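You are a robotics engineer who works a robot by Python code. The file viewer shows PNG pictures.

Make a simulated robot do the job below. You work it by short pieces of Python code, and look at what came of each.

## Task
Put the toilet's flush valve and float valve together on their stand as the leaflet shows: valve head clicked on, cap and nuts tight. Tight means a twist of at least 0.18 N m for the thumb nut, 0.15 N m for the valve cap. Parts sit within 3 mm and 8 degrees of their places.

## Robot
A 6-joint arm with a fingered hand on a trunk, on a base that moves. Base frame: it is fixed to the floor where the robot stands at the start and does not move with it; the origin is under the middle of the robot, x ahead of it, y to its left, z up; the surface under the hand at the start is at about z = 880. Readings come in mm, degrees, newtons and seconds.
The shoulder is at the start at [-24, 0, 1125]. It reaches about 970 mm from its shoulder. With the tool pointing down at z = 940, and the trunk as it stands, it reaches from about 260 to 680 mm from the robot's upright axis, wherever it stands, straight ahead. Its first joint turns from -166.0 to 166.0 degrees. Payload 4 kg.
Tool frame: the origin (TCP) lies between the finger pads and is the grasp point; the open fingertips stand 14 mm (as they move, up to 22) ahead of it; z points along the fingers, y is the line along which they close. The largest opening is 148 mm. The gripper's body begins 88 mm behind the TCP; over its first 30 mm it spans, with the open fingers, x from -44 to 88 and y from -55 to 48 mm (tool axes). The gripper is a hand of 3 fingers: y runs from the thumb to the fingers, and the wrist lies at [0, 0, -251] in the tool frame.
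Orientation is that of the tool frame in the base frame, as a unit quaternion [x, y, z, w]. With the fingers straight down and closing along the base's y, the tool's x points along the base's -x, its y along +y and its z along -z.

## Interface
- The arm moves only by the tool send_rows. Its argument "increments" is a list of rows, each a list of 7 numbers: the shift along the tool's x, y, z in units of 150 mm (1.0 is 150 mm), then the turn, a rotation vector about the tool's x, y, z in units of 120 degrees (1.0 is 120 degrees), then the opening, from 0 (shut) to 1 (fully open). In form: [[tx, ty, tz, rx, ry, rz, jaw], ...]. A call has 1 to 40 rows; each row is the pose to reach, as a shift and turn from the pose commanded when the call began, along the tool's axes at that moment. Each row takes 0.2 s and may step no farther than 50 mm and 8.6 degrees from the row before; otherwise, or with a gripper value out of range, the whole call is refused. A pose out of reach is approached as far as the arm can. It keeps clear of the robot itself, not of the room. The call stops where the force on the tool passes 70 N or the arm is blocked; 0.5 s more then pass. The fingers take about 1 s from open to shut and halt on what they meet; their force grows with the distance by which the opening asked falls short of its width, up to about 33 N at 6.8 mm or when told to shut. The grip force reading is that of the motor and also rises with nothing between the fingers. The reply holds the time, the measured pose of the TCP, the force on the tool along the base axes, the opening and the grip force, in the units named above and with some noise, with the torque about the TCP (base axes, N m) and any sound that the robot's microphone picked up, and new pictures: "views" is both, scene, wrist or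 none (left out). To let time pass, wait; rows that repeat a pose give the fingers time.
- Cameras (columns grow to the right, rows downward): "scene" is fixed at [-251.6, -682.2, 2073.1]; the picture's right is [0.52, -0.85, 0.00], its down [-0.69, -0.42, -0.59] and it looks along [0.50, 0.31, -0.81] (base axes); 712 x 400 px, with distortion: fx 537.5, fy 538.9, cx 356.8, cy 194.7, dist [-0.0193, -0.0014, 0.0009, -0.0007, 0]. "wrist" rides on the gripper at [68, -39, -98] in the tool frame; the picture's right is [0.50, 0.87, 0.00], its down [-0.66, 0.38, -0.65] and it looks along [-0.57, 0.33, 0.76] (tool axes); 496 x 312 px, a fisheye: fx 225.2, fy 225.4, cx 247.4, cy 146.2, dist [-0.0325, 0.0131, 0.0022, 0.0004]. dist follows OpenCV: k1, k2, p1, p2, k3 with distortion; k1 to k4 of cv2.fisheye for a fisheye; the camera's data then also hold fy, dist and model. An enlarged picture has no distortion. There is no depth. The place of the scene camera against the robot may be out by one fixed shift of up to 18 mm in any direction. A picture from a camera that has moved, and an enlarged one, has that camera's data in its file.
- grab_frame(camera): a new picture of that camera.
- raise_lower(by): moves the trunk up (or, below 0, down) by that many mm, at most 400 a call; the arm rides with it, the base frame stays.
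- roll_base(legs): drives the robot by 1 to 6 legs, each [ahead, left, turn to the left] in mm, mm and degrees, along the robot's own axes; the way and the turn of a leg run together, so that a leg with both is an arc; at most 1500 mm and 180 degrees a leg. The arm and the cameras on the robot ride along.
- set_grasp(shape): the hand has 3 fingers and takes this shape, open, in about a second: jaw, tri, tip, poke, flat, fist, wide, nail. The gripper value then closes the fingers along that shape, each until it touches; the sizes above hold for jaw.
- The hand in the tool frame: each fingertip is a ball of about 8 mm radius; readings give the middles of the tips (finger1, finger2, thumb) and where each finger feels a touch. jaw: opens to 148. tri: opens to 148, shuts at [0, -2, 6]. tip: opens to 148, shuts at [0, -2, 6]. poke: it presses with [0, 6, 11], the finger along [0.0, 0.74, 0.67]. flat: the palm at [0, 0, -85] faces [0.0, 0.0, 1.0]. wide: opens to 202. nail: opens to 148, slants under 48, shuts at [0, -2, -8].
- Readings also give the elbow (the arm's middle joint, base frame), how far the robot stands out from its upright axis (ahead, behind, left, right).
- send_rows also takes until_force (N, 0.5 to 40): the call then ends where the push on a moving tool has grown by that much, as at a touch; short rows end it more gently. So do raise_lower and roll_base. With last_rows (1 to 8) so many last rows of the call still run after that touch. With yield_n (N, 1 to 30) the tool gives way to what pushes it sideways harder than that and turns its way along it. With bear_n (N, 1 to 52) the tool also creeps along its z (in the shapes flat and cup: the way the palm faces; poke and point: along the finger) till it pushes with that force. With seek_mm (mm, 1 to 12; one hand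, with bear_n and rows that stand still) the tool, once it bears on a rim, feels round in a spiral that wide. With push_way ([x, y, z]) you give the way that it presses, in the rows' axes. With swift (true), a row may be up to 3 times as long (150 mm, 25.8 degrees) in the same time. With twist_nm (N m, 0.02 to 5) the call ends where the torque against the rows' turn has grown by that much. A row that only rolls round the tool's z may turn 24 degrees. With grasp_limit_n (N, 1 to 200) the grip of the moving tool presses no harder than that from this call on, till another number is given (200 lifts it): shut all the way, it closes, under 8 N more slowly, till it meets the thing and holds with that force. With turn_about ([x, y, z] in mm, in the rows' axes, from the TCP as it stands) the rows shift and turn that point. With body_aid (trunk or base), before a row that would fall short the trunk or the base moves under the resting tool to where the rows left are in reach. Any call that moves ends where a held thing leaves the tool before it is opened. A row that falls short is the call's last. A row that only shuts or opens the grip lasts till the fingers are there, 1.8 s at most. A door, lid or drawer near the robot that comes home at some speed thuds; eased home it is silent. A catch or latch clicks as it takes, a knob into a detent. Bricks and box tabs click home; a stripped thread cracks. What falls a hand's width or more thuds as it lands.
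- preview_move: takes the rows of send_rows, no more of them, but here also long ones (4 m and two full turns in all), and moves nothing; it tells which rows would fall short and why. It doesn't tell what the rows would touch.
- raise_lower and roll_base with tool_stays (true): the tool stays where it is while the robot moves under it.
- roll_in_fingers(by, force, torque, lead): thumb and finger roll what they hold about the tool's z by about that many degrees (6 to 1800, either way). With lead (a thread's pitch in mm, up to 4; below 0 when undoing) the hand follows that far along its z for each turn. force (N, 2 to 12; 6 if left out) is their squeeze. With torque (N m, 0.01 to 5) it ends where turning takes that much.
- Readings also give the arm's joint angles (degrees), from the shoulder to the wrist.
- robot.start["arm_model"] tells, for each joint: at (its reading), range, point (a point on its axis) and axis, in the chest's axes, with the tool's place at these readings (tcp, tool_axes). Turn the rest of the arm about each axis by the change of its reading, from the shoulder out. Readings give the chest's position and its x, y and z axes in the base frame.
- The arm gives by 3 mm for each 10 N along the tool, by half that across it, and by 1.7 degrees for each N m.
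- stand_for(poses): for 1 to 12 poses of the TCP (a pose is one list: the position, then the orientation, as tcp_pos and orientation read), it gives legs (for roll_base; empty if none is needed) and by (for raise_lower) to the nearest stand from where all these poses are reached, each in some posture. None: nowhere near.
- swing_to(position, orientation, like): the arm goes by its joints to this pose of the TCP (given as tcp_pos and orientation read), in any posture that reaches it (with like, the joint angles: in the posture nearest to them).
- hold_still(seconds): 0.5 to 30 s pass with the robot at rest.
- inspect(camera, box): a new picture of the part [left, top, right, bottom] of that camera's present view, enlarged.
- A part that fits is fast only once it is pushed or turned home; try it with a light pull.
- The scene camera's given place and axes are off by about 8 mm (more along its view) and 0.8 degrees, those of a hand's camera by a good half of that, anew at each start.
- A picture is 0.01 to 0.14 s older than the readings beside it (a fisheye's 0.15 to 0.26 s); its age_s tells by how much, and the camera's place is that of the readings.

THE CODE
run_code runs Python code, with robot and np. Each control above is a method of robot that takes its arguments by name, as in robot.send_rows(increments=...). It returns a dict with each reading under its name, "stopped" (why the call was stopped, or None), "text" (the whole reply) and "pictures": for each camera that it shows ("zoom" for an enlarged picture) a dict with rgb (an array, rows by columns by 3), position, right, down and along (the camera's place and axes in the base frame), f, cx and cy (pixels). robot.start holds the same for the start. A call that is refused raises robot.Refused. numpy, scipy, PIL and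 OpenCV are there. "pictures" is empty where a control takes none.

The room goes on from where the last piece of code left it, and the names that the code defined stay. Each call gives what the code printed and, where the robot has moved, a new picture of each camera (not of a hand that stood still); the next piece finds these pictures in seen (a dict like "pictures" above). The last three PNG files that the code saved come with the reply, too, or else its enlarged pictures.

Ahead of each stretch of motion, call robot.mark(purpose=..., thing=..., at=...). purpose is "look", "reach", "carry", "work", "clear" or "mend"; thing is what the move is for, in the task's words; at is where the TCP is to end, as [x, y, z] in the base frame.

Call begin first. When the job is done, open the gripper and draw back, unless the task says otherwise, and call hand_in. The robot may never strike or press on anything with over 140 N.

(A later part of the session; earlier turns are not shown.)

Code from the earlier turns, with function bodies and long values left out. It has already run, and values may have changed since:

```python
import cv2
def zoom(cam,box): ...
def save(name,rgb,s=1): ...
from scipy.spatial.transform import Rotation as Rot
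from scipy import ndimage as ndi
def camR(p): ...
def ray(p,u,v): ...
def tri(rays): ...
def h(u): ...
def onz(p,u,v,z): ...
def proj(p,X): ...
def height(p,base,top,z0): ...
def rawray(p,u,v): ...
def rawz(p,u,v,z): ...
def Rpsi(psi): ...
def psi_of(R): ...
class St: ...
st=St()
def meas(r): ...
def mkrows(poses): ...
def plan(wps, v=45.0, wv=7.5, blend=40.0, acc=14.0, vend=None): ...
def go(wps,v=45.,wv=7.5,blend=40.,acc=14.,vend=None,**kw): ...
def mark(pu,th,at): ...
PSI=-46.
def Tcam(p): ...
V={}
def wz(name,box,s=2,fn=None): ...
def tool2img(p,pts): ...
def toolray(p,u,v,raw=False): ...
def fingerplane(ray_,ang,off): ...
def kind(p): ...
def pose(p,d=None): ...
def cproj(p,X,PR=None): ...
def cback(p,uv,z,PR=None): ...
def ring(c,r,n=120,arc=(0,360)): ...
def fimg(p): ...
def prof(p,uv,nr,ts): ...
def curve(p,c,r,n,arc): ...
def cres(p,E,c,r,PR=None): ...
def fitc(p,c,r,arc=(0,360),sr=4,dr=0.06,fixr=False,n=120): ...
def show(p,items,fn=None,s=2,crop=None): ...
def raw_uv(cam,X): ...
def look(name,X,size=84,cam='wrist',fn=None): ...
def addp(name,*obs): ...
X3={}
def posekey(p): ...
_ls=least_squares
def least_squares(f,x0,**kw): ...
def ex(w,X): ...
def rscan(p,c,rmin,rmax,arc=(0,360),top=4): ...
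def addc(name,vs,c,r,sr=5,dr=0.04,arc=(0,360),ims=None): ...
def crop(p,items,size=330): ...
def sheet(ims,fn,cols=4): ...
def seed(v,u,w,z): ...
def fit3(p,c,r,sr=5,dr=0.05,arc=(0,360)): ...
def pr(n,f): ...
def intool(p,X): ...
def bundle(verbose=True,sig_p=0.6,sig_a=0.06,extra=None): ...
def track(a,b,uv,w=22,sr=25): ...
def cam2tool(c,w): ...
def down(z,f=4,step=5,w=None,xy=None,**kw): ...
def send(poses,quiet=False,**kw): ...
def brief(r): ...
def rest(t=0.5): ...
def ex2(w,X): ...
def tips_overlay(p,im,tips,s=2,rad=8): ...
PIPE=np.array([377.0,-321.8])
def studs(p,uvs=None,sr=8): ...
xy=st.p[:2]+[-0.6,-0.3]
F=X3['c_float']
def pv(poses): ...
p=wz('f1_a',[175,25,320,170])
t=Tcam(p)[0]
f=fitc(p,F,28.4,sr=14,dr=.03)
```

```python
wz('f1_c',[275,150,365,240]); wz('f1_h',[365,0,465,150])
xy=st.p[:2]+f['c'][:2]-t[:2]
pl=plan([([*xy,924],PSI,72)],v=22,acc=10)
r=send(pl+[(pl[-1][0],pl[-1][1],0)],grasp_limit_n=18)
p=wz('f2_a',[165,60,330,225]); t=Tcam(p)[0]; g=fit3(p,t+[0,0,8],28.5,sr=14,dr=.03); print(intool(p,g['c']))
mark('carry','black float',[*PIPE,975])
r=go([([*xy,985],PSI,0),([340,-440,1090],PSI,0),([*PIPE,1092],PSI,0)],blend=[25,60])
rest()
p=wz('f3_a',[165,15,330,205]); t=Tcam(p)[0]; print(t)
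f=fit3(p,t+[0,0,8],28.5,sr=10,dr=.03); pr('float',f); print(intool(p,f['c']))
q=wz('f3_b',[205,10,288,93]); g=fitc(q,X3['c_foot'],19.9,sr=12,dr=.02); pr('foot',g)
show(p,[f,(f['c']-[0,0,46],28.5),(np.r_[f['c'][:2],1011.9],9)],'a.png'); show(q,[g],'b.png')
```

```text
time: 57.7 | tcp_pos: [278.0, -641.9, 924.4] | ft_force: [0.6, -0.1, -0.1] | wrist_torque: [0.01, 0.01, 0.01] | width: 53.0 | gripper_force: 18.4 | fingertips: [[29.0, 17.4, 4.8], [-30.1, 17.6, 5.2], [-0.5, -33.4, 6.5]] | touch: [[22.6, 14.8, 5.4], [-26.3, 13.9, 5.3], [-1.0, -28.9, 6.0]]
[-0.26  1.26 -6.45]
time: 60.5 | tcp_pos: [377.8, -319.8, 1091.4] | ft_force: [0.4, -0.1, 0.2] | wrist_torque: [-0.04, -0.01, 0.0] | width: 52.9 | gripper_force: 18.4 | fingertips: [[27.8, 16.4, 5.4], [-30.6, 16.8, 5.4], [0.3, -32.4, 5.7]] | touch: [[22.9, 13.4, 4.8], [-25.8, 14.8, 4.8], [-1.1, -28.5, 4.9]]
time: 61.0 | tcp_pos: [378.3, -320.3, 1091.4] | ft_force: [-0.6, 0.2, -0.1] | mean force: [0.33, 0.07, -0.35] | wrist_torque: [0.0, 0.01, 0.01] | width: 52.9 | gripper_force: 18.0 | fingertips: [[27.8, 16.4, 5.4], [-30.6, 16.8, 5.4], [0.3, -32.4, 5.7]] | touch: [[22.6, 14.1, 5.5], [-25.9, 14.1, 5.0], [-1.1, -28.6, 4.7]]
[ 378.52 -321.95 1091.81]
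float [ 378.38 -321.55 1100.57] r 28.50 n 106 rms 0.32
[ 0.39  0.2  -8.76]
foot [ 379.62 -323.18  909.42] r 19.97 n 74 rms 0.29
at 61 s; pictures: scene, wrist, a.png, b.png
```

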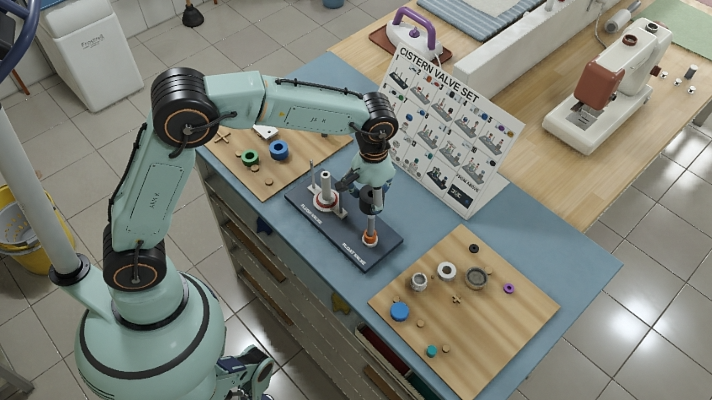

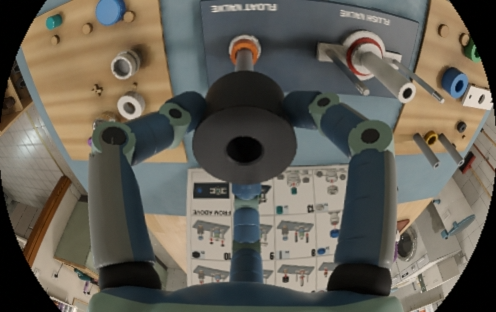

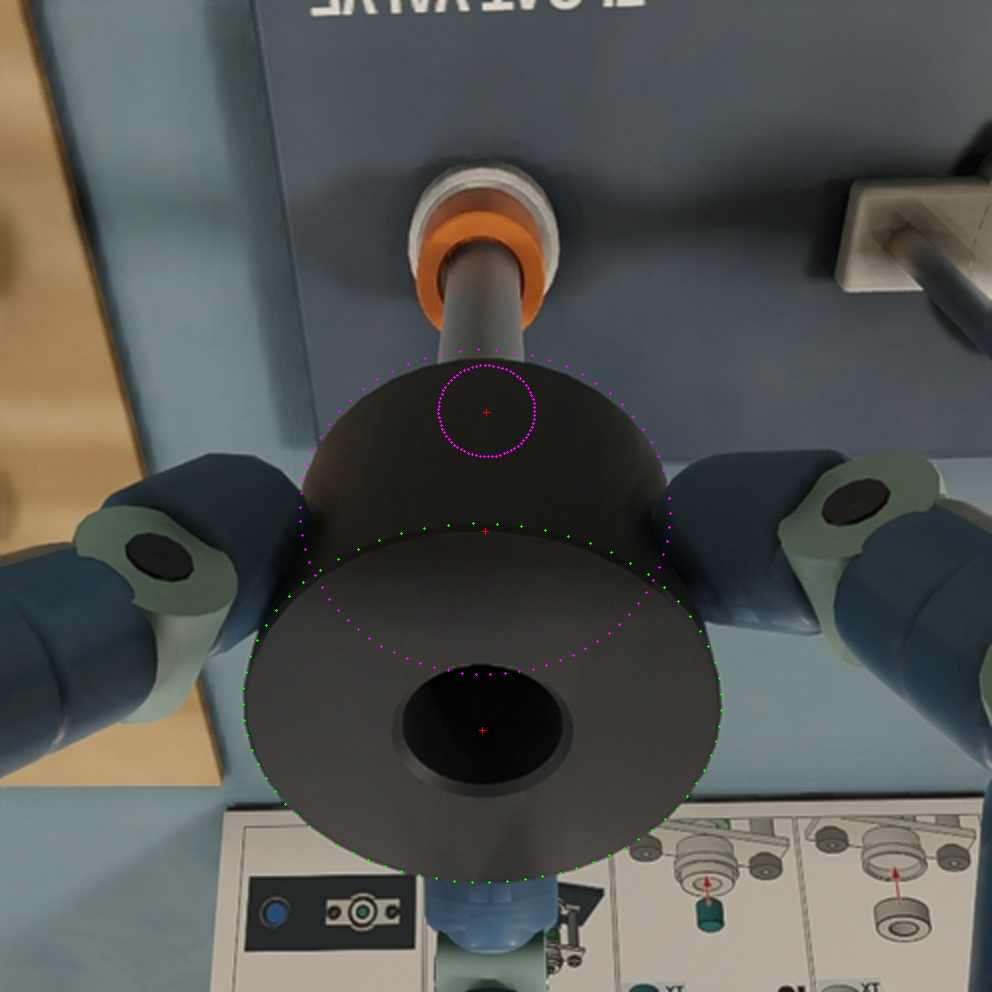

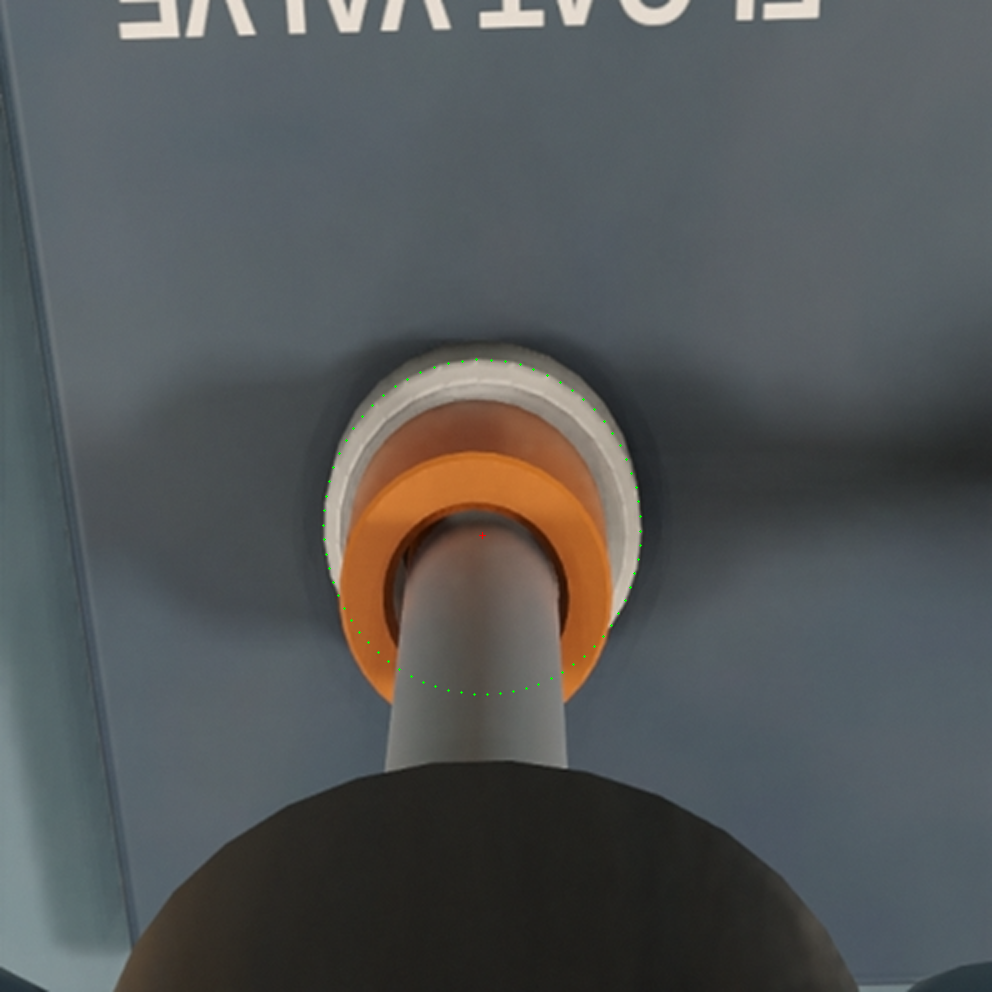

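```python
def bottom(p,top,r,hh,arc=(114,214),sr=6):
    g=fitc(p,top-[0,0,hh],r,arc=arc,sr=sr,dr=0,fixr=True); return g['c']-top,g['n']
f1=fit3(V['f1_a'],F,28.5,sr=6,dr=.02)
print(bottom(V['f1_a'],f1['c'],28.5,45),bottom(V['f3_a'],f['c'],28.5,45))
```

```text
(array([  0.5 ,  -0.18, -45.  ]), 120) (array([  0.76,  -0.11, -45.  ]), 120)
at 61 s; pictures: none, as the robot has not moved
```

```python
xy=st.p[:2]+[0.8,-1.3]
r=go([([*xy,1059],PSI,0)],v=20,acc=10)
r=down(968,f=6,step=5); print(st.p)
p=wz('f4_a',[165,15,330,205],fn='a.png')
```

```text
time: 62.1 | tcp_pos: [376.9, -322.5, 1058.3] | ft_force: [-0.2, 0.1, 0.0] | wrist_torque: [-0.03, -0.05, -0.01] | width: 52.9 | gripper_force: 17.7 | fingertips: [[27.8, 16.4, 5.4], [-30.6, 16.8, 5.4], [0.3, -32.4, 5.7]] | touch: [[23.4, 14.3, 5.9], [-25.4, 13.8, 5.0], [-0.2, -27.6, 5.5]]
time: 66.2 | tcp_pos: [377.7, -322.2, 971.2] | ft_force: [-0.3, 0.7, 5.0] | wrist_torque: [-0.05, 0.02, -0.02] | width: 52.8 | gripper_force: 18.3 | fingertips: [[26.5, 15.2, 5.3], [-30.6, 16.8, 5.4], [0.3, -32.4, 5.7]] | touch: [[24.0, 13.3, 4.9], [-26.3, 13.4, 4.7], [-0.5, -28.0, 5.5]]
[ 377.8 -323.1  968. ]
at 66 s; pictures: scene, wrist, a.png
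```

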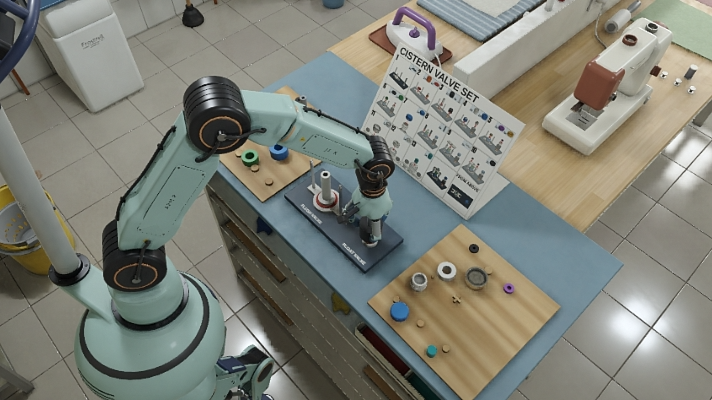

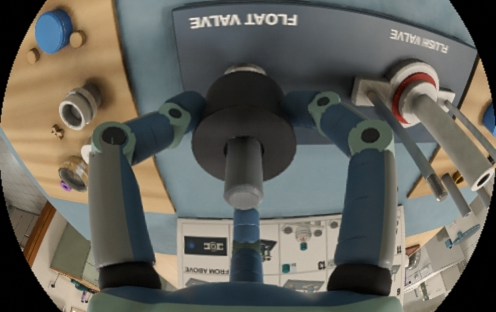

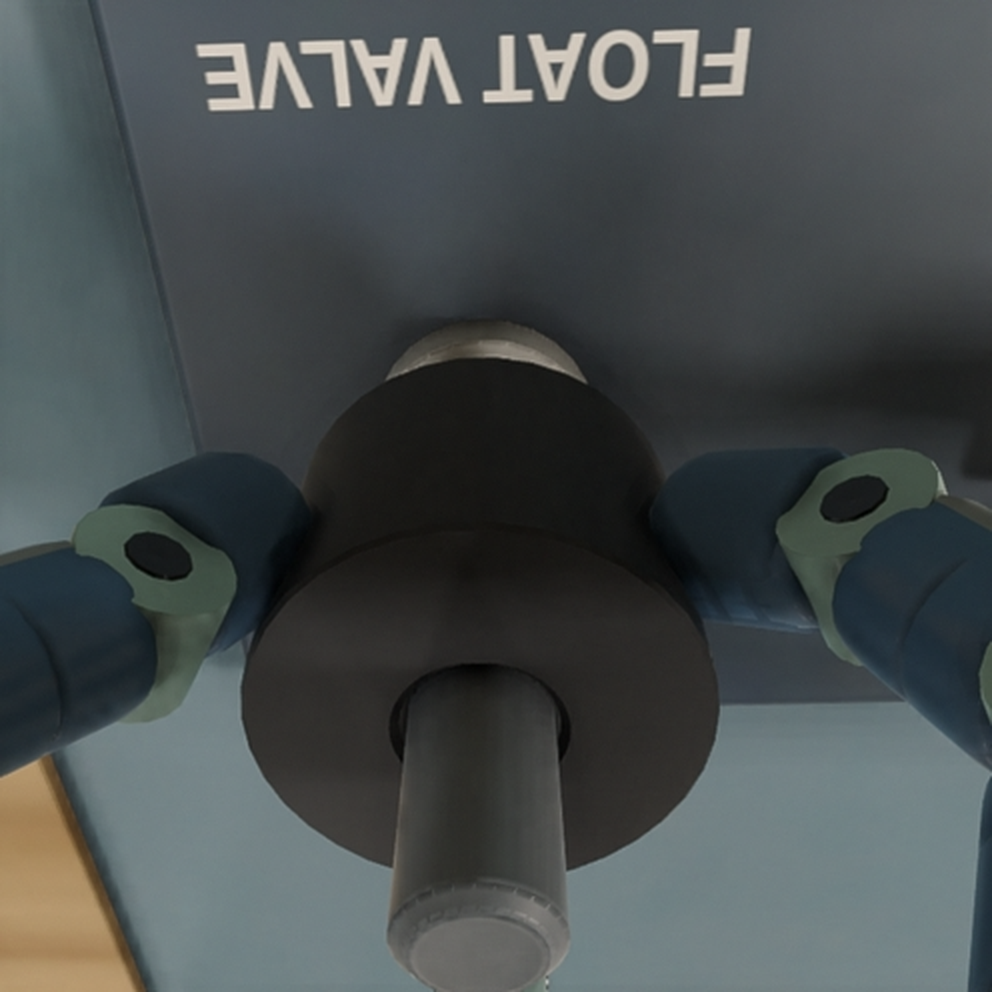

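```python
PIPE=st.p[:2].copy(); H=X3['c_head']
mark('clear','black float',[*PIPE,1050])
r=send([(st.p+[0,0,2],st.R,72)],quiet=True)
mark('reach','valve head',[H[0],H[1],927])
r=go([([*PIPE,1058],PSI,68),([H[0],H[1],1030],PSI,56),([H[0],H[1],965],PSI,54)],blend=[20,45])
rest()
p=wz('h1_a',[195,50,300,155]); t=Tcam(p)[0]; print(t)
f=fitc(p,H,17.4,sr=14,dr=.03); pr('head',f); print(rscan(p,f['c'],11,21)); show(p,[f],'a.png')
wz('h1_c',[130,120,290,240]); wz('h1_cap',[205,0,305,60])
look('S_f',[377,-323,960],60,cam='scene',fn='b.png')
```

```text
time: 69.3 | tcp_pos: [335.4, -484.1, 965.9] | ft_force: [0.1, -0.6, 0.3] | wrist_torque: [-0.03, 0.0, 0.01] | width: 53.0 | gripper_force: 0.0 | fingertips: [[29.4, 18.2, 5.8], [-29.4, 17.3, 6.1], [0.0, -35.1, 6.2]]
time: 69.8 | tcp_pos: [335.5, -484.0, 966.1] | ft_force: [0.1, 0.0, 0.6] | mean force: [-0.03, -0.21, 0.02] | wrist_torque: [-0.01, 0.0, 0.01] | width: 53.0 | gripper_force: 0.0 | fingertips: [[29.4, 18.2, 5.8], [-29.4, 17.3, 6.1], [0.0, -35.1, 6.2]]
[ 334.67 -484.68  966.4 ]
head [ 334.91 -485.58  926.65] r 17.53 n 110 rms 0.23
[(13.25, 13.1), (13.7, 10.2), (14.95, 7.3), (17.55, 19.0)]
at 70 s; pictures: scene, wrist, a.png, b.png
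```

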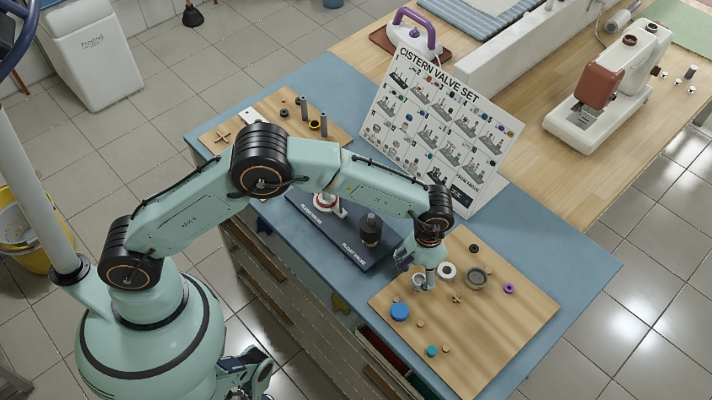

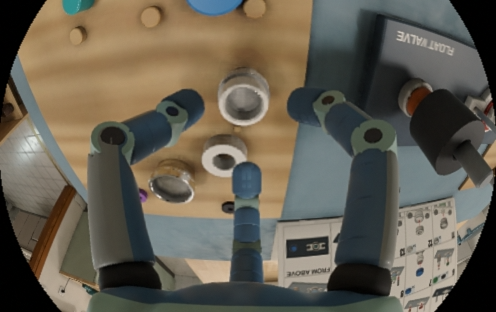

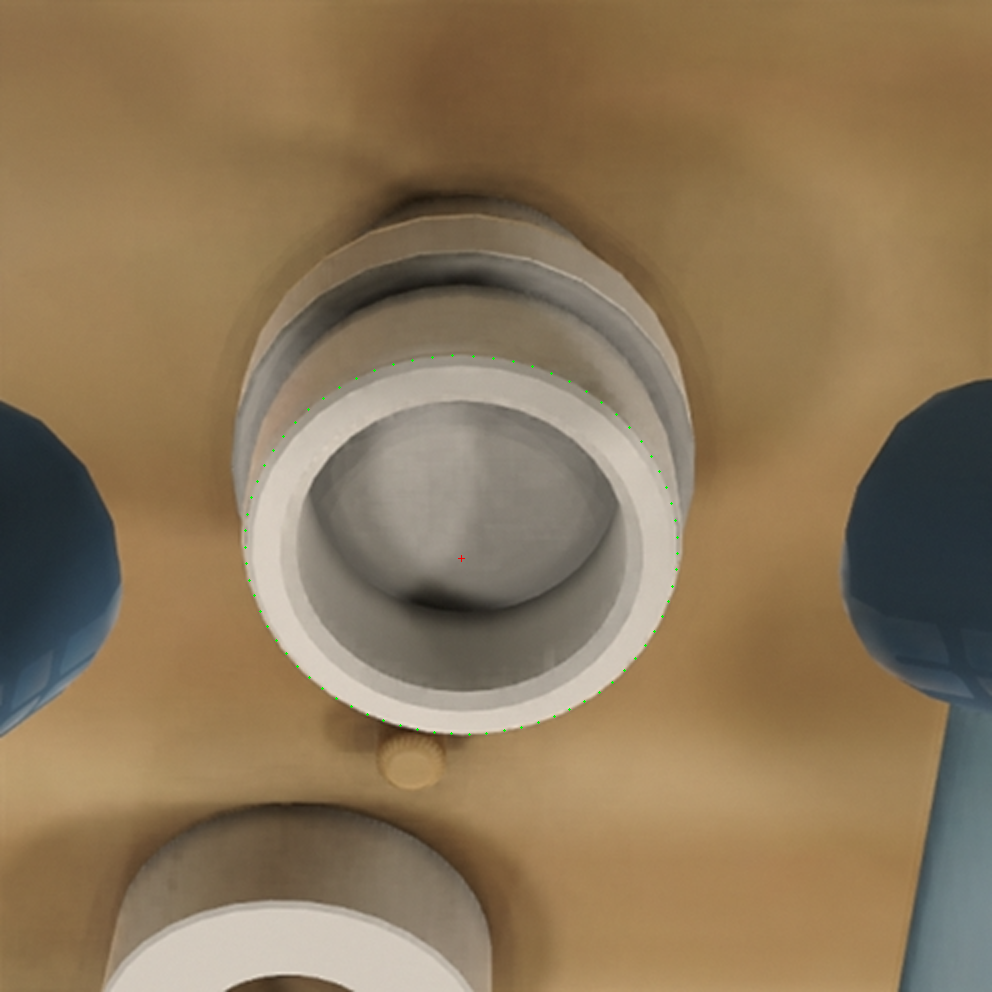

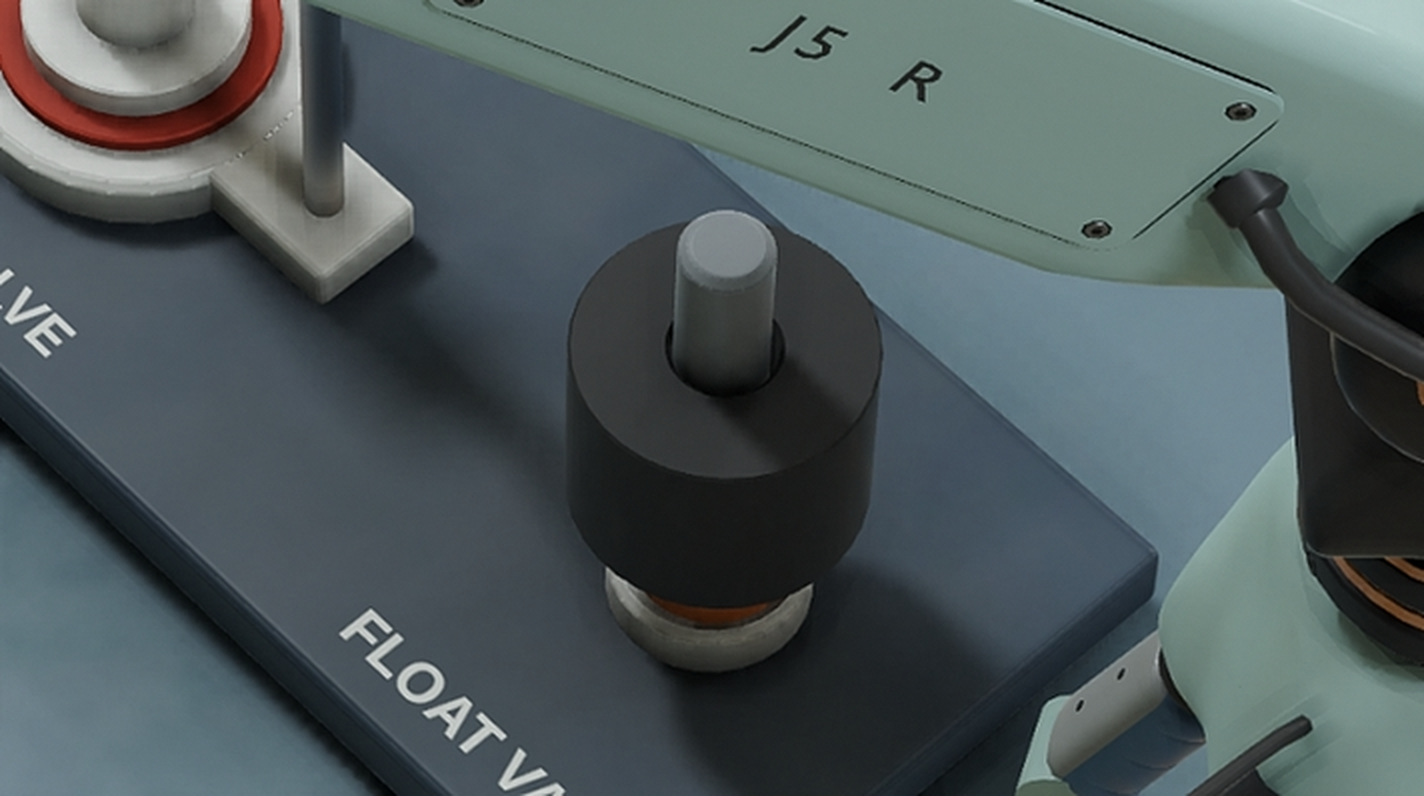

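```python
def rzscan(p,c,rs,dzs,far=False,half=75,top=8):
    o=pose(p)[0]; a=np.degrees(np.arctan2(o[1]-c[1],o[0]-c[0]))+(180 if far else 0)
    S=np.zeros((len(dzs),len(rs)))
    for i,dz in enumerate(dzs):
        for j,r_ in enumerate(rs):
            uv,nr=curve(p,c-[0,0,dz],r_,40,(a-half,a+half)); S[i,j]=np.minimum(prof(p,uv,nr,np.array([0.]))[:,0],12).mean()
    m=(S==ndi.maximum_filter(S,size=(7,5))); idx=sorted(zip(*np.nonzero(m)),key=lambda ij:-S[ij])[:top]
    return sorted([(round(float(dzs[i]),1),round(float(rs[j]),1),round(float(S[i,j]),1)) for i,j in idx])
print(rzscan(V['h1_a'],f['c'],np.arange(12,23,.2),np.arange(-2,46,.4),half=90))
print(rzscan(V['h1_a'],f['c'],np.arange(12,19,.2),np.arange(-2,22,.4),far=True,half=70))
g=fitc(V['p2_d'],H,17.5,sr=6,dr=.02)
print(rzscan(V['p2_d'],g['c'],np.arange(12,23,.2),np.arange(-2,46,.4),half=90))
print(rzscan(V['p2_d'],g['c'],np.arange(12,19,.2),np.arange(-2,22,.4),far=True,half=70))
```

```text
[(-0.0, 16.8, 10.0), (0.4, 17.4, 10.6), (0.8, 13.4, 12.0), (7.6, 19.2, 7.7), (9.6, 18.0, 9.9), (11.6, 17.8, 10.2), (13.2, 20.0, 11.8), (20.8, 20.2, 11.5)]
[(-1.2, 16.8, 12.0), (-0.8, 17.0, 12.0), (-0.8, 17.2, 12.0), (-0.4, 13.0, 12.0), (-0.4, 17.2, 12.0), (-0.4, 17.4, 12.0), (-0.0, 13.2, 12.0), (-0.0, 17.4, 12.0)]
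[(0.4, 13.2, 12.0), (0.4, 13.4, 12.0), (0.8, 13.0, 12.0), (0.8, 13.2, 12.0), (0.8, 13.4, 12.0), (1.2, 13.0, 12.0), (1.2, 13.2, 12.0), (1.6, 13.0, 12.0)]
[(-2.0, 16.2, 12.0), (-1.6, 16.4, 12.0), (-1.6, 16.6, 12.0), (-1.2, 16.6, 12.0), (-1.2, 16.8, 12.0), (-0.8, 12.6, 12.0), (-0.8, 16.6, 12.0), (-0.8, 16.8, 12.0)]
at 70 s; pictures: none, as the robot has not moved
```

```python
print('bore floor',[ (dz,np.round(cproj(V['h1_a'],f['c']+[13.3*.961,-13.3*.276,-dz])[0]*2)) for dz in (10,12,14,16,18)])
xy=st.p[:2]+f['c'][:2]-t[:2]
pl=plan([([*xy,928],PSI,50)],v=22,acc=10)
r=send(pl+[(pl[-1][0],pl[-1][1],0)],grasp_limit_n=28)
p=wz('h2_a',[185,60,310,185]); t=Tcam(p)[0]; g=fit3(p,t+[0,0,-2],17.53,sr=14,dr=.03); print(intool(p,g['c'])); show(p,[g],'c.png')
mark('carry','valve head',[*PIPE,1040])
r=go([([*xy,1010],PSI,0),([360,-385,1092],PSI,0),([*PIPE,1092],PSI,0)],blend=[35,35])
rest()
p=wz('h3_a',[180,30,315,185]); t=Tcam(p)[0]; print(t)
f=fit3(p,t+[0,0,-2],17.53,sr=10,dr=.03); pr('head',f); print(intool(p,f['c']))
q=wz('h3_b',[205,25,288,108]); g=fitc(q,[378,-323,1011.9],9.0,sr=12,dr=.02); pr('pipe',g)
show(p,[f,(f['c']-[0,0,20.8],20.1),(f['c']-[0,0,13.2],20.1),(np.r_[f['c'][:2],1011.9],9)],'a.png'); show(q,[g],'b.png')
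```

```text
bore floor [(10, array([465., 629.])), (12, array([465., 617.])), (14, array([466., 605.])), (16, array([466., 594.])), (18, array([466., 582.]))]
time: 72.3 | tcp_pos: [334.7, -485.8, 927.1] | ft_force: [-0.3, 0.6, -0.4] | wrist_torque: [0.01, 0.0, -0.01] | width: 29.9 | gripper_force: 27.9 | fingertips: [[19.5, 11.6, 4.7], [-20.2, 11.8, 5.1], [0.9, -18.9, 4.7]] | touch: [[15.6, 8.3, 5.8], [-16.5, 10.2, 5.7], [-0.3, -14.5, 5.6]]
[-2.74  4.38  3.77]
time: 74.5 | tcp_pos: [377.6, -320.4, 1091.7] | ft_force: [0.5, -0.5, 0.0] | wrist_torque: [0.0, -0.01, 0.02] | width: 29.8 | gripper_force: 27.8 | fingertips: [[19.5, 11.6, 4.7], [-20.2, 11.8, 5.1], [0.9, -18.9, 4.7]] | touch: [[14.6, 8.6, 6.0], [-15.9, 10.1, 5.0], [-0.2, -14.0, 5.4]]
time: 75.0 | tcp_pos: [377.2, -321.2, 1092.7] | ft_force: [0.4, 0.3, -0.2] | mean force: [0.02, 0.23, -0.38] | wrist_torque: [0.0, -0.01, 0.02] | width: 29.8 | gripper_force: 27.6 | fingertips: [[19.5, 11.6, 4.7], [-20.2, 11.8, 5.1], [0.9, -18.9, 4.7]] | touch: [[14.9, 9.2, 6.9], [-16.2, 9.7, 4.6], [0.2, -13.9, 5.0]]
[ 376.93 -322.65 1092.48]
head [ 381.46 -321.53 1089.11] r 17.53 n 48 rms 0.42
[-2.36  4.04  3.37]
pipe [ 377.11 -323.21 1011.9 ] r 9.04 n 79 rms 0.30
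at 75 s; pictures: scene, wrist, c.png, a.png, b.png
```

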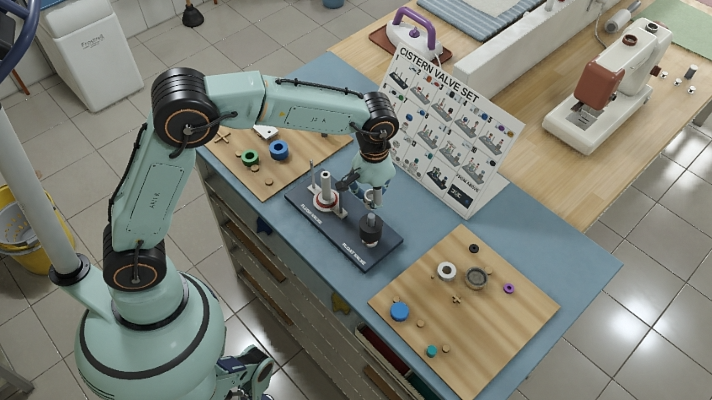

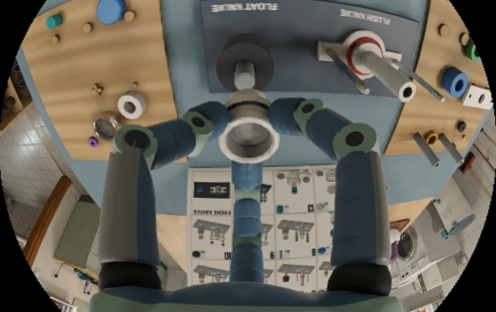

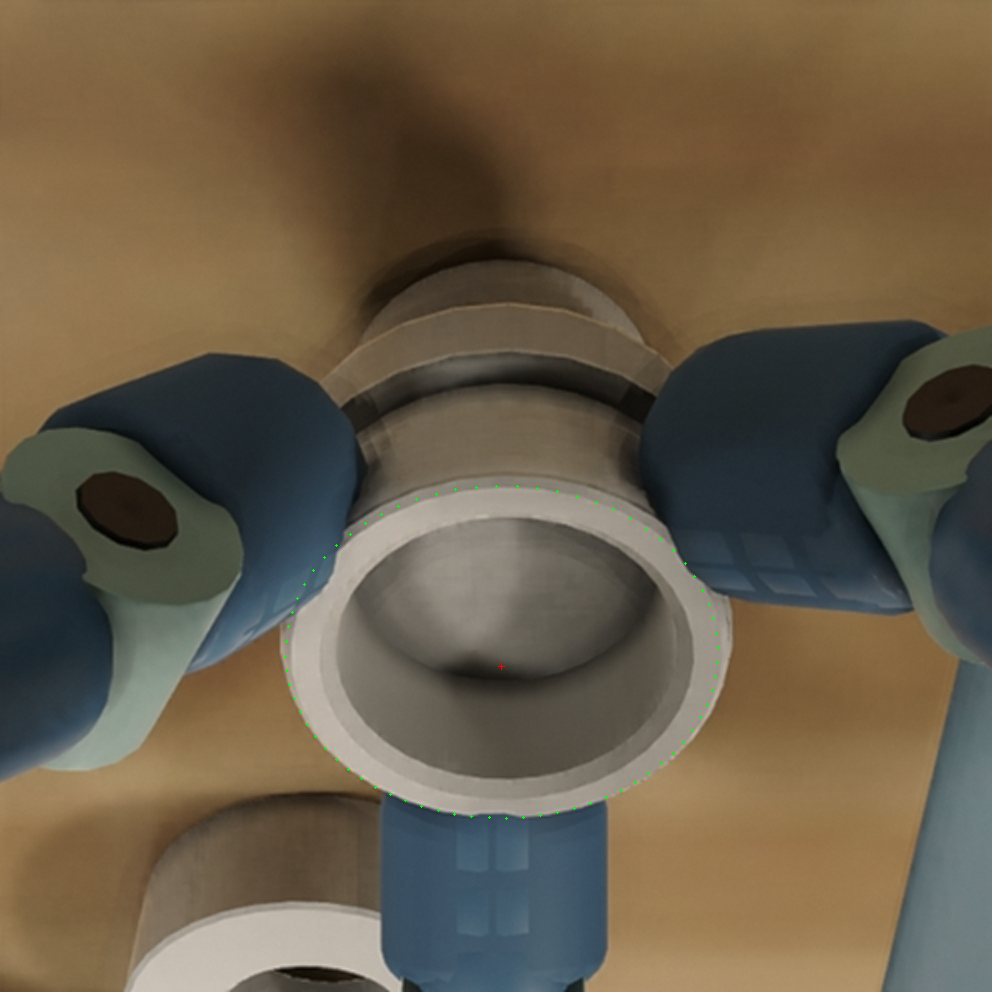

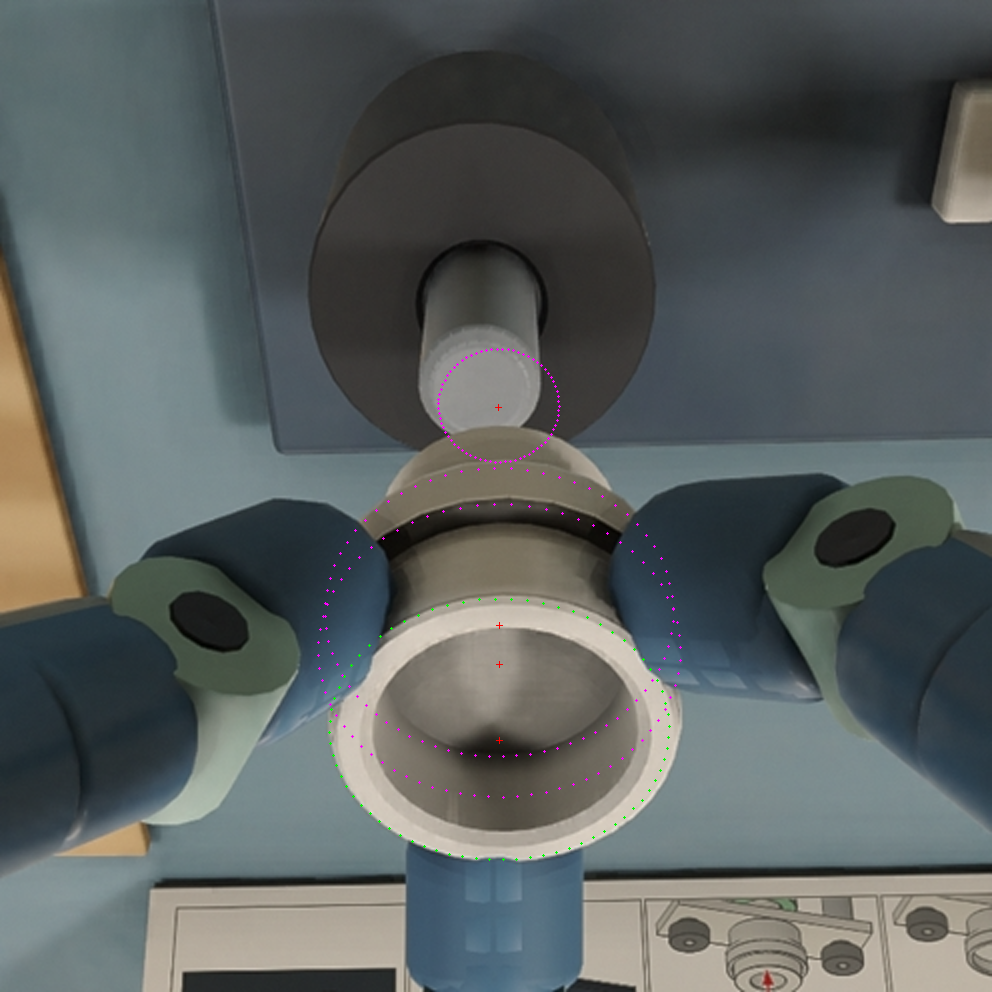

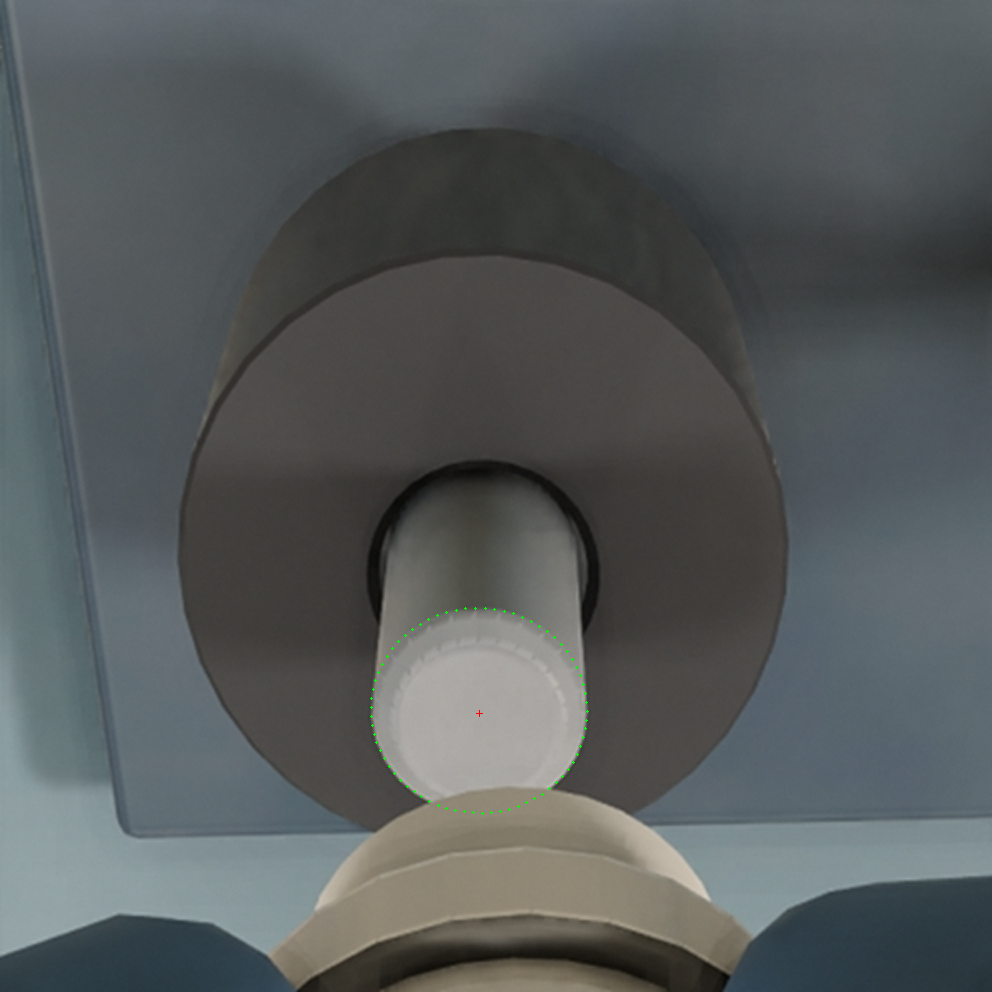

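```python
def mpts(x,m,a0,n=None):
    r_,dz,arcs=m; a=np.radians(a0+np.concatenate([np.arange(u,v+.1,3.) for u,v in arcs]))
    Rt=Rot.from_rotvec(np.radians([x[3],x[4],0])).as_matrix()
    f=lambda a:x[:3]+np.c_[r_*np.cos(a),r_*np.sin(a),np.full(len(a),-dz)]@Rt.T
    return f(a),f(a+0.002)
def medges(p,x,model,a0,wd):
    out=[]; H_,W_=p['rgb'].shape[:2]
    for m in model:
        A,B=mpts(x,m,a0); uv=cproj(p,A); t=cproj(p,B)-uv; t/=np.linalg.norm(t,axis=1)[:,None]; nr=np.c_[t[:,1],-t[:,0]]
        ts=np.arange(-wd,wd+.01,.125); G=prof(p,uv,nr,ts); k=(G*np.exp(-(ts/wd)**2*.7)).argmax(1) if wd>2 else G.argmax(1)
        ok=(k>0)&(k<len(ts)-1)&(G.max(1)>2.5)&(uv[:,0]>2)&(uv[:,0]<W_-3)&(uv[:,1]>2)&(uv[:,1]<H_-3)
        out.append((uv+nr*ts[k][:,None],nr,ok))
    return out
def mfit(p,c,model,sr=8,tilt=3.,zs=3.,t0=(0,0),fn=None,zsearch=(-3,-1.5,0,1.5,3)):
    c=np.array(c,float); o=pose(p)[0]; a0=np.degrees(np.arctan2(o[1]-c[1],o[0]-c[0])); best=(-1,)
    for dz in zsearch:
        c2=o+(c-o)*(c[2]+dz-o[2])/(c[2]-o[2]); x=np.r_[c2,t0]
        A=np.vstack([mpts(x,m,a0)[0] for m in model]); B=np.vstack([mpts(x,m,a0)[1] for m in model])
        uv=cproj(p,A); t=cproj(p,B)-uv; t/=np.linalg.norm(t,axis=1)[:,None]; nr=np.c_[t[:,1],-t[:,0]]
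        ts=np.arange(-sr*1.5-1,sr*1.5+1.01,.5); G=np.minimum(prof(p,uv,nr,ts),14); ar=np.arange(len(uv))
        for du in np.arange(-sr,sr+.1,1):
            for dv in np.arange(-sr,sr+.1,1):
                s=G[ar,np.round((nr@[du,dv]-ts[0])/.5).astype(int)].mean()
                if s>best[0]: best=(s,c2,du,dv)
    _,c2,du,dv=best; x=np.r_[cback(p,cproj(p,c2)+[du,dv],c2[2])[0],t0]
    for wd in (4,2.5,2,1.5):
        E=medges(p,x,model,a0,wd)
        def res(x): return np.r_[np.concatenate([(((cproj(p,mpts(x,m,a0)[0])-e)*nr).sum(1))[ok] for m,(e,nr,ok) in zip(model,E)]),x[3:]/tilt,(x[2]-c[2])/zs]
        x=_ls(res,x,loss='cauchy',f_scale=.5).x
    e=res(x)[:-3]; print('mfit',x[:3],'tilt',x[3:],'inl %d/%d'%((abs(e)<.7).sum(),sum(len(q[2]) for q in E)))
    im=cv2.resize(p['rgb'],None,fx=2,fy=2,interpolation=cv2.INTER_CUBIC)
    for m in model:
        for u,v in cproj(p,mpts(x,m,a0)[0]): cv2.circle(im,(int(round(2*u+.5)),int(round(2*v+.5))),1,(0,255,0),-1)
    if fn: save(fn,im)
    return x
def axis_at(x,dz): return x[:3]+Rot.from_rotvec(np.radians([x[3],x[4],0])).apply([0,0,-dz])
def mcal(p,c,model,wd=3):
    o=pose(p)[0]; a0=np.degrees(np.arctan2(o[1]-c[1],o[0]-c[0])); x=np.r_[c,0,0]; out=[]
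    for m in model:
        for w_ in (wd,1.5):
            e,nr,ok=medges(p,x,[m],a0,w_)[0]
            r_=_ls(lambda q:(((cproj(p,mpts(x,(q[0],m[1],m[2]),a0)[0])-e)*nr).sum(1))[ok],[m[0]],loss='cauchy',f_scale=.5).x[0]; m=(r_,m[1],m[2])
        out.append(m)
    print([(round(m[0],2),m[1]) for m in out]); return out
h1=fitc(V['h1_a'],H,17.5,sr=10,dr=.02)
NEAR=[(-30,30)]; FAR=[(95,165),(195,265)]
M_head=mcal(V['h1_a'],h1['c'],[(17.53,0,NEAR+FAR),(13.3,0.8,[(90,270)]),(14.8,-0.7,[(0,357)]),(20.1,13.2,NEAR),(20.2,20.8,NEAR)])
print(rzscan(V['p2_d'],fitc(V['p2_d'],H,17.5,sr=6,dr=.02)['c'],np.arange(12,19,.2),np.arange(38,45,.4),half=40))
x=mfit(V['h3_a'],Tcam(V['h3_a'])[0]+[2,1,-1],M_head,sr=12,fn='a.png'); print(intool(V['h3_a'],x[:3]),axis_at(x,41.5))
x2=mfit(V['h2_a'],Tcam(V['h2_a'])[0]+[2,1,-1],M_head,sr=12); print(intool(V['h2_a'],x2[:3]))
```

```text
[(np.float64(17.53), 0), (np.float64(13.56), 0.8), (np.float64(14.68), -0.7), (np.float64(20.03), 13.2), (np.float64(20.2), 20.8)]
[(38.0, 15.0, 12.0), (38.0, 15.2, 12.0), (38.4, 14.8, 12.0), (38.4, 15.0, 12.0), (38.8, 14.6, 12.0), (39.2, 14.4, 12.0), (39.6, 14.2, 12.0), (40.0, 13.8, 12.0)]
mfit [ 379.71 -320.36 1091.51] tilt [-0.81  0.69] inl 249/292
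[-0.29  3.59  0.97] [ 379.21 -320.95 1050.01]
mfit [ 337.82 -483.93  927.51] tilt [-0.48  0.33] inl 249/292
[-0.2   3.36  1.08]
at 75 s; pictures: a.png
```

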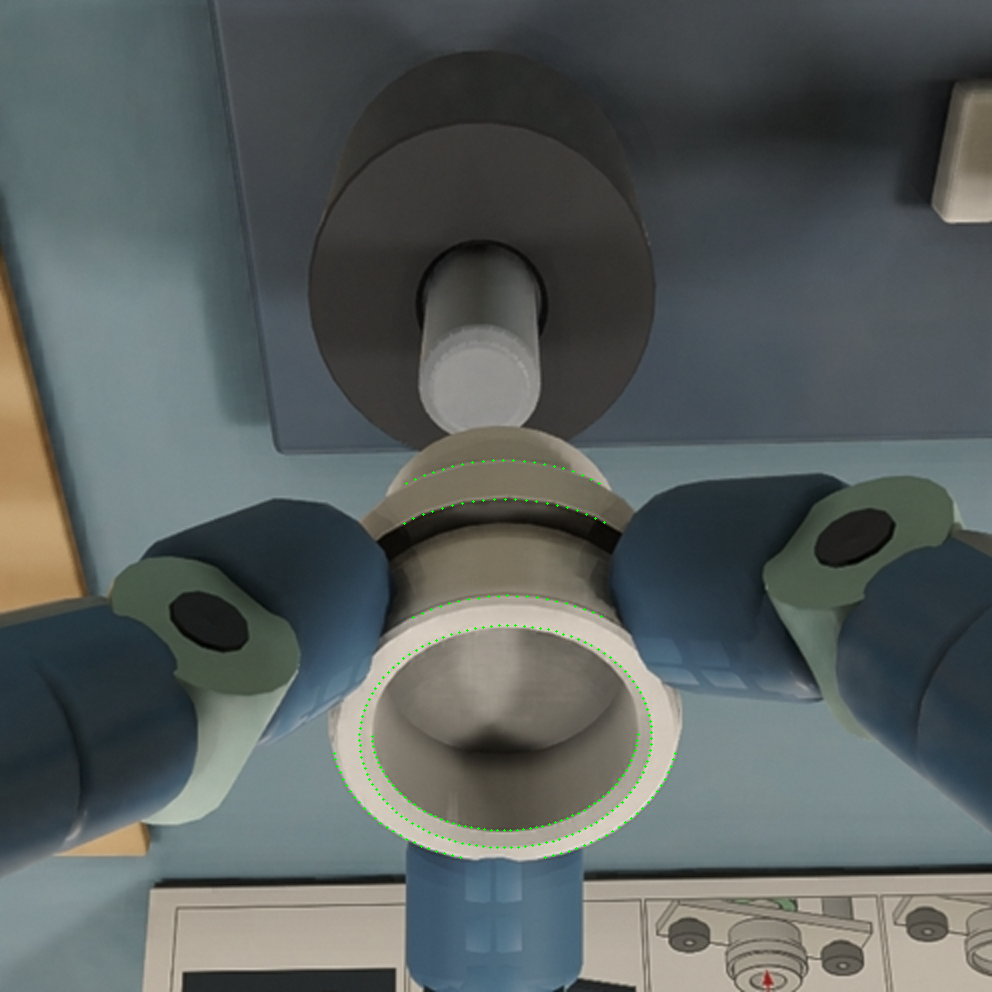

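```python
xy=st.p[:2]+g['c'][:2]-axis_at(x,41.5)[:2]
r=go([([*xy,1063],PSI,0)],v=20,acc=10)
r=down(1028,f=7,step=5); print(st.p)
p=wz('h4_a',[180,30,315,185]); x=mfit(p,Tcam(p)[0]+[2,1,-1],M_head,sr=10,fn='a.png'); print(intool(p,x[:3]))
```

```text
time: 76.1 | tcp_pos: [375.0, -323.7, 1062.4] | ft_force: [-0.7, 0.0, -0.6] | wrist_torque: [-0.02, 0.0, 0.0] | width: 29.8 | gripper_force: 28.4 | fingertips: [[19.5, 11.6, 4.7], [-20.2, 11.8, 5.1], [0.9, -18.9, 4.7]] | touch: [[14.6, 8.8, 5.7], [-16.8, 10.4, 5.5], [0.0, -13.8, 4.7]]
time: 77.8 | tcp_pos: [375.3, -323.9, 1042.2] | ft_force: [-0.7, 0.3, -4.4] | wrist_torque: [-0.02, 0.04, 0.02] | width: 29.8 | gripper_force: 28.3 | fingertips: [[19.5, 11.6, 4.7], [-20.2, 11.8, 5.1], [0.9, -18.9, 4.7]] | touch: [[15.1, 8.6, 5.1], [-15.9, 10.2, 6.5], [-0.2, -14.1, 5.4]] | stopped in row 6: the force on the tool changed by as much as was asked; the commanded pose now lies on the row's line, as far along as the tool got
[ 375.7  -325.36 1042.2 ]
mfit [ 379.19 -323.09 1041.46] tilt [-0.61  0.85] inl 252/292
[-0.34  3.49  1.24]
at 78 s; pictures: scene, wrist, a.png
```

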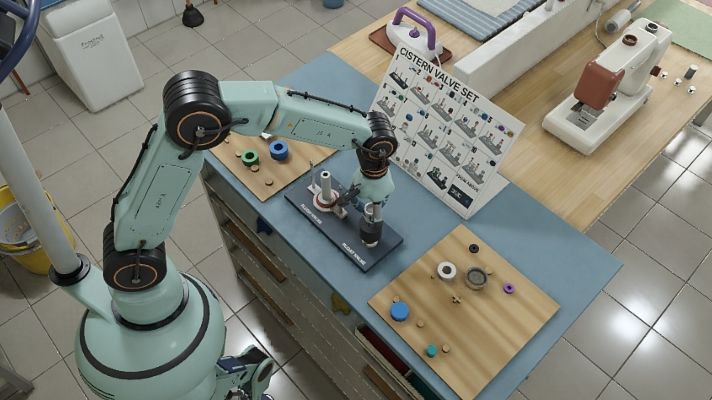

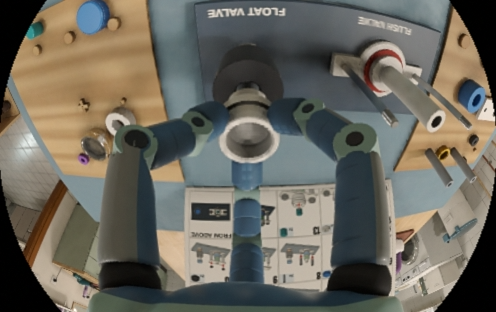

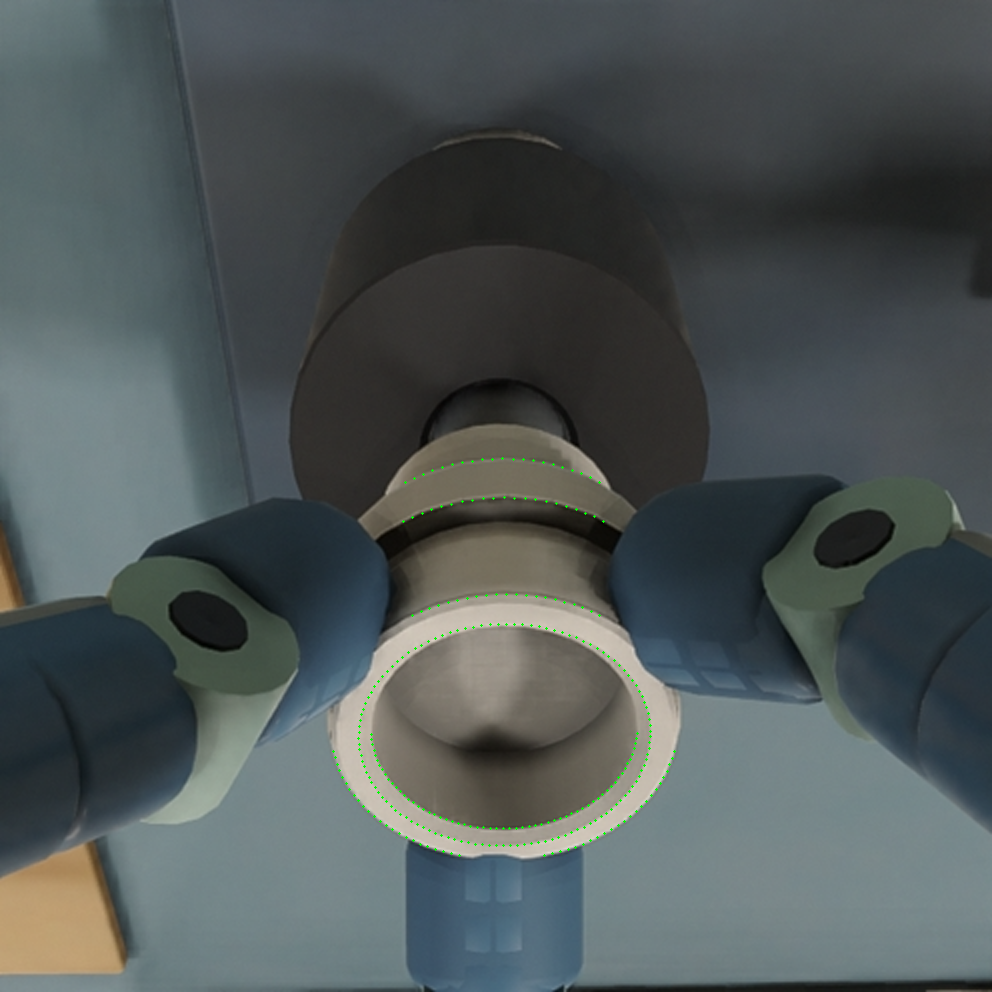

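```python
mark('work','valve head',[*st.p[:2],1034])
r=down(1022,f=32,step=2); print(st.p)
p=wz('h5_a',[180,30,315,185]); x=mfit(p,Tcam(p)[0]+[2,1,0],M_head,sr=12,fn='a.png'); print(intool(p,x[:3]))
```

```text
time: 80.2 | tcp_pos: [374.4, -323.3, 1033.2] | ft_force: [-1.3, 0.7, 24.5] | wrist_torque: [0.07, -0.07, 0.0] | width: 30.5 | gripper_force: 27.9 | fingertips: [[19.5, 11.6, 4.7], [-19.7, 12.7, 5.1], [0.9, -18.9, 4.7]] | touch: [[15.7, 10.6, 6.4], [-16.0, 10.9, 7.1], [0.2, -13.2, 5.9]] | heard: snap
[ 375.7  -325.36 1022.  ]
mfit [ 378.55 -322.61 1033.83] tilt [-1.07  0.93] inl 258/292
[-0.15  3.82 -0.12]
at 80 s; pictures: scene, wrist, a.png
```

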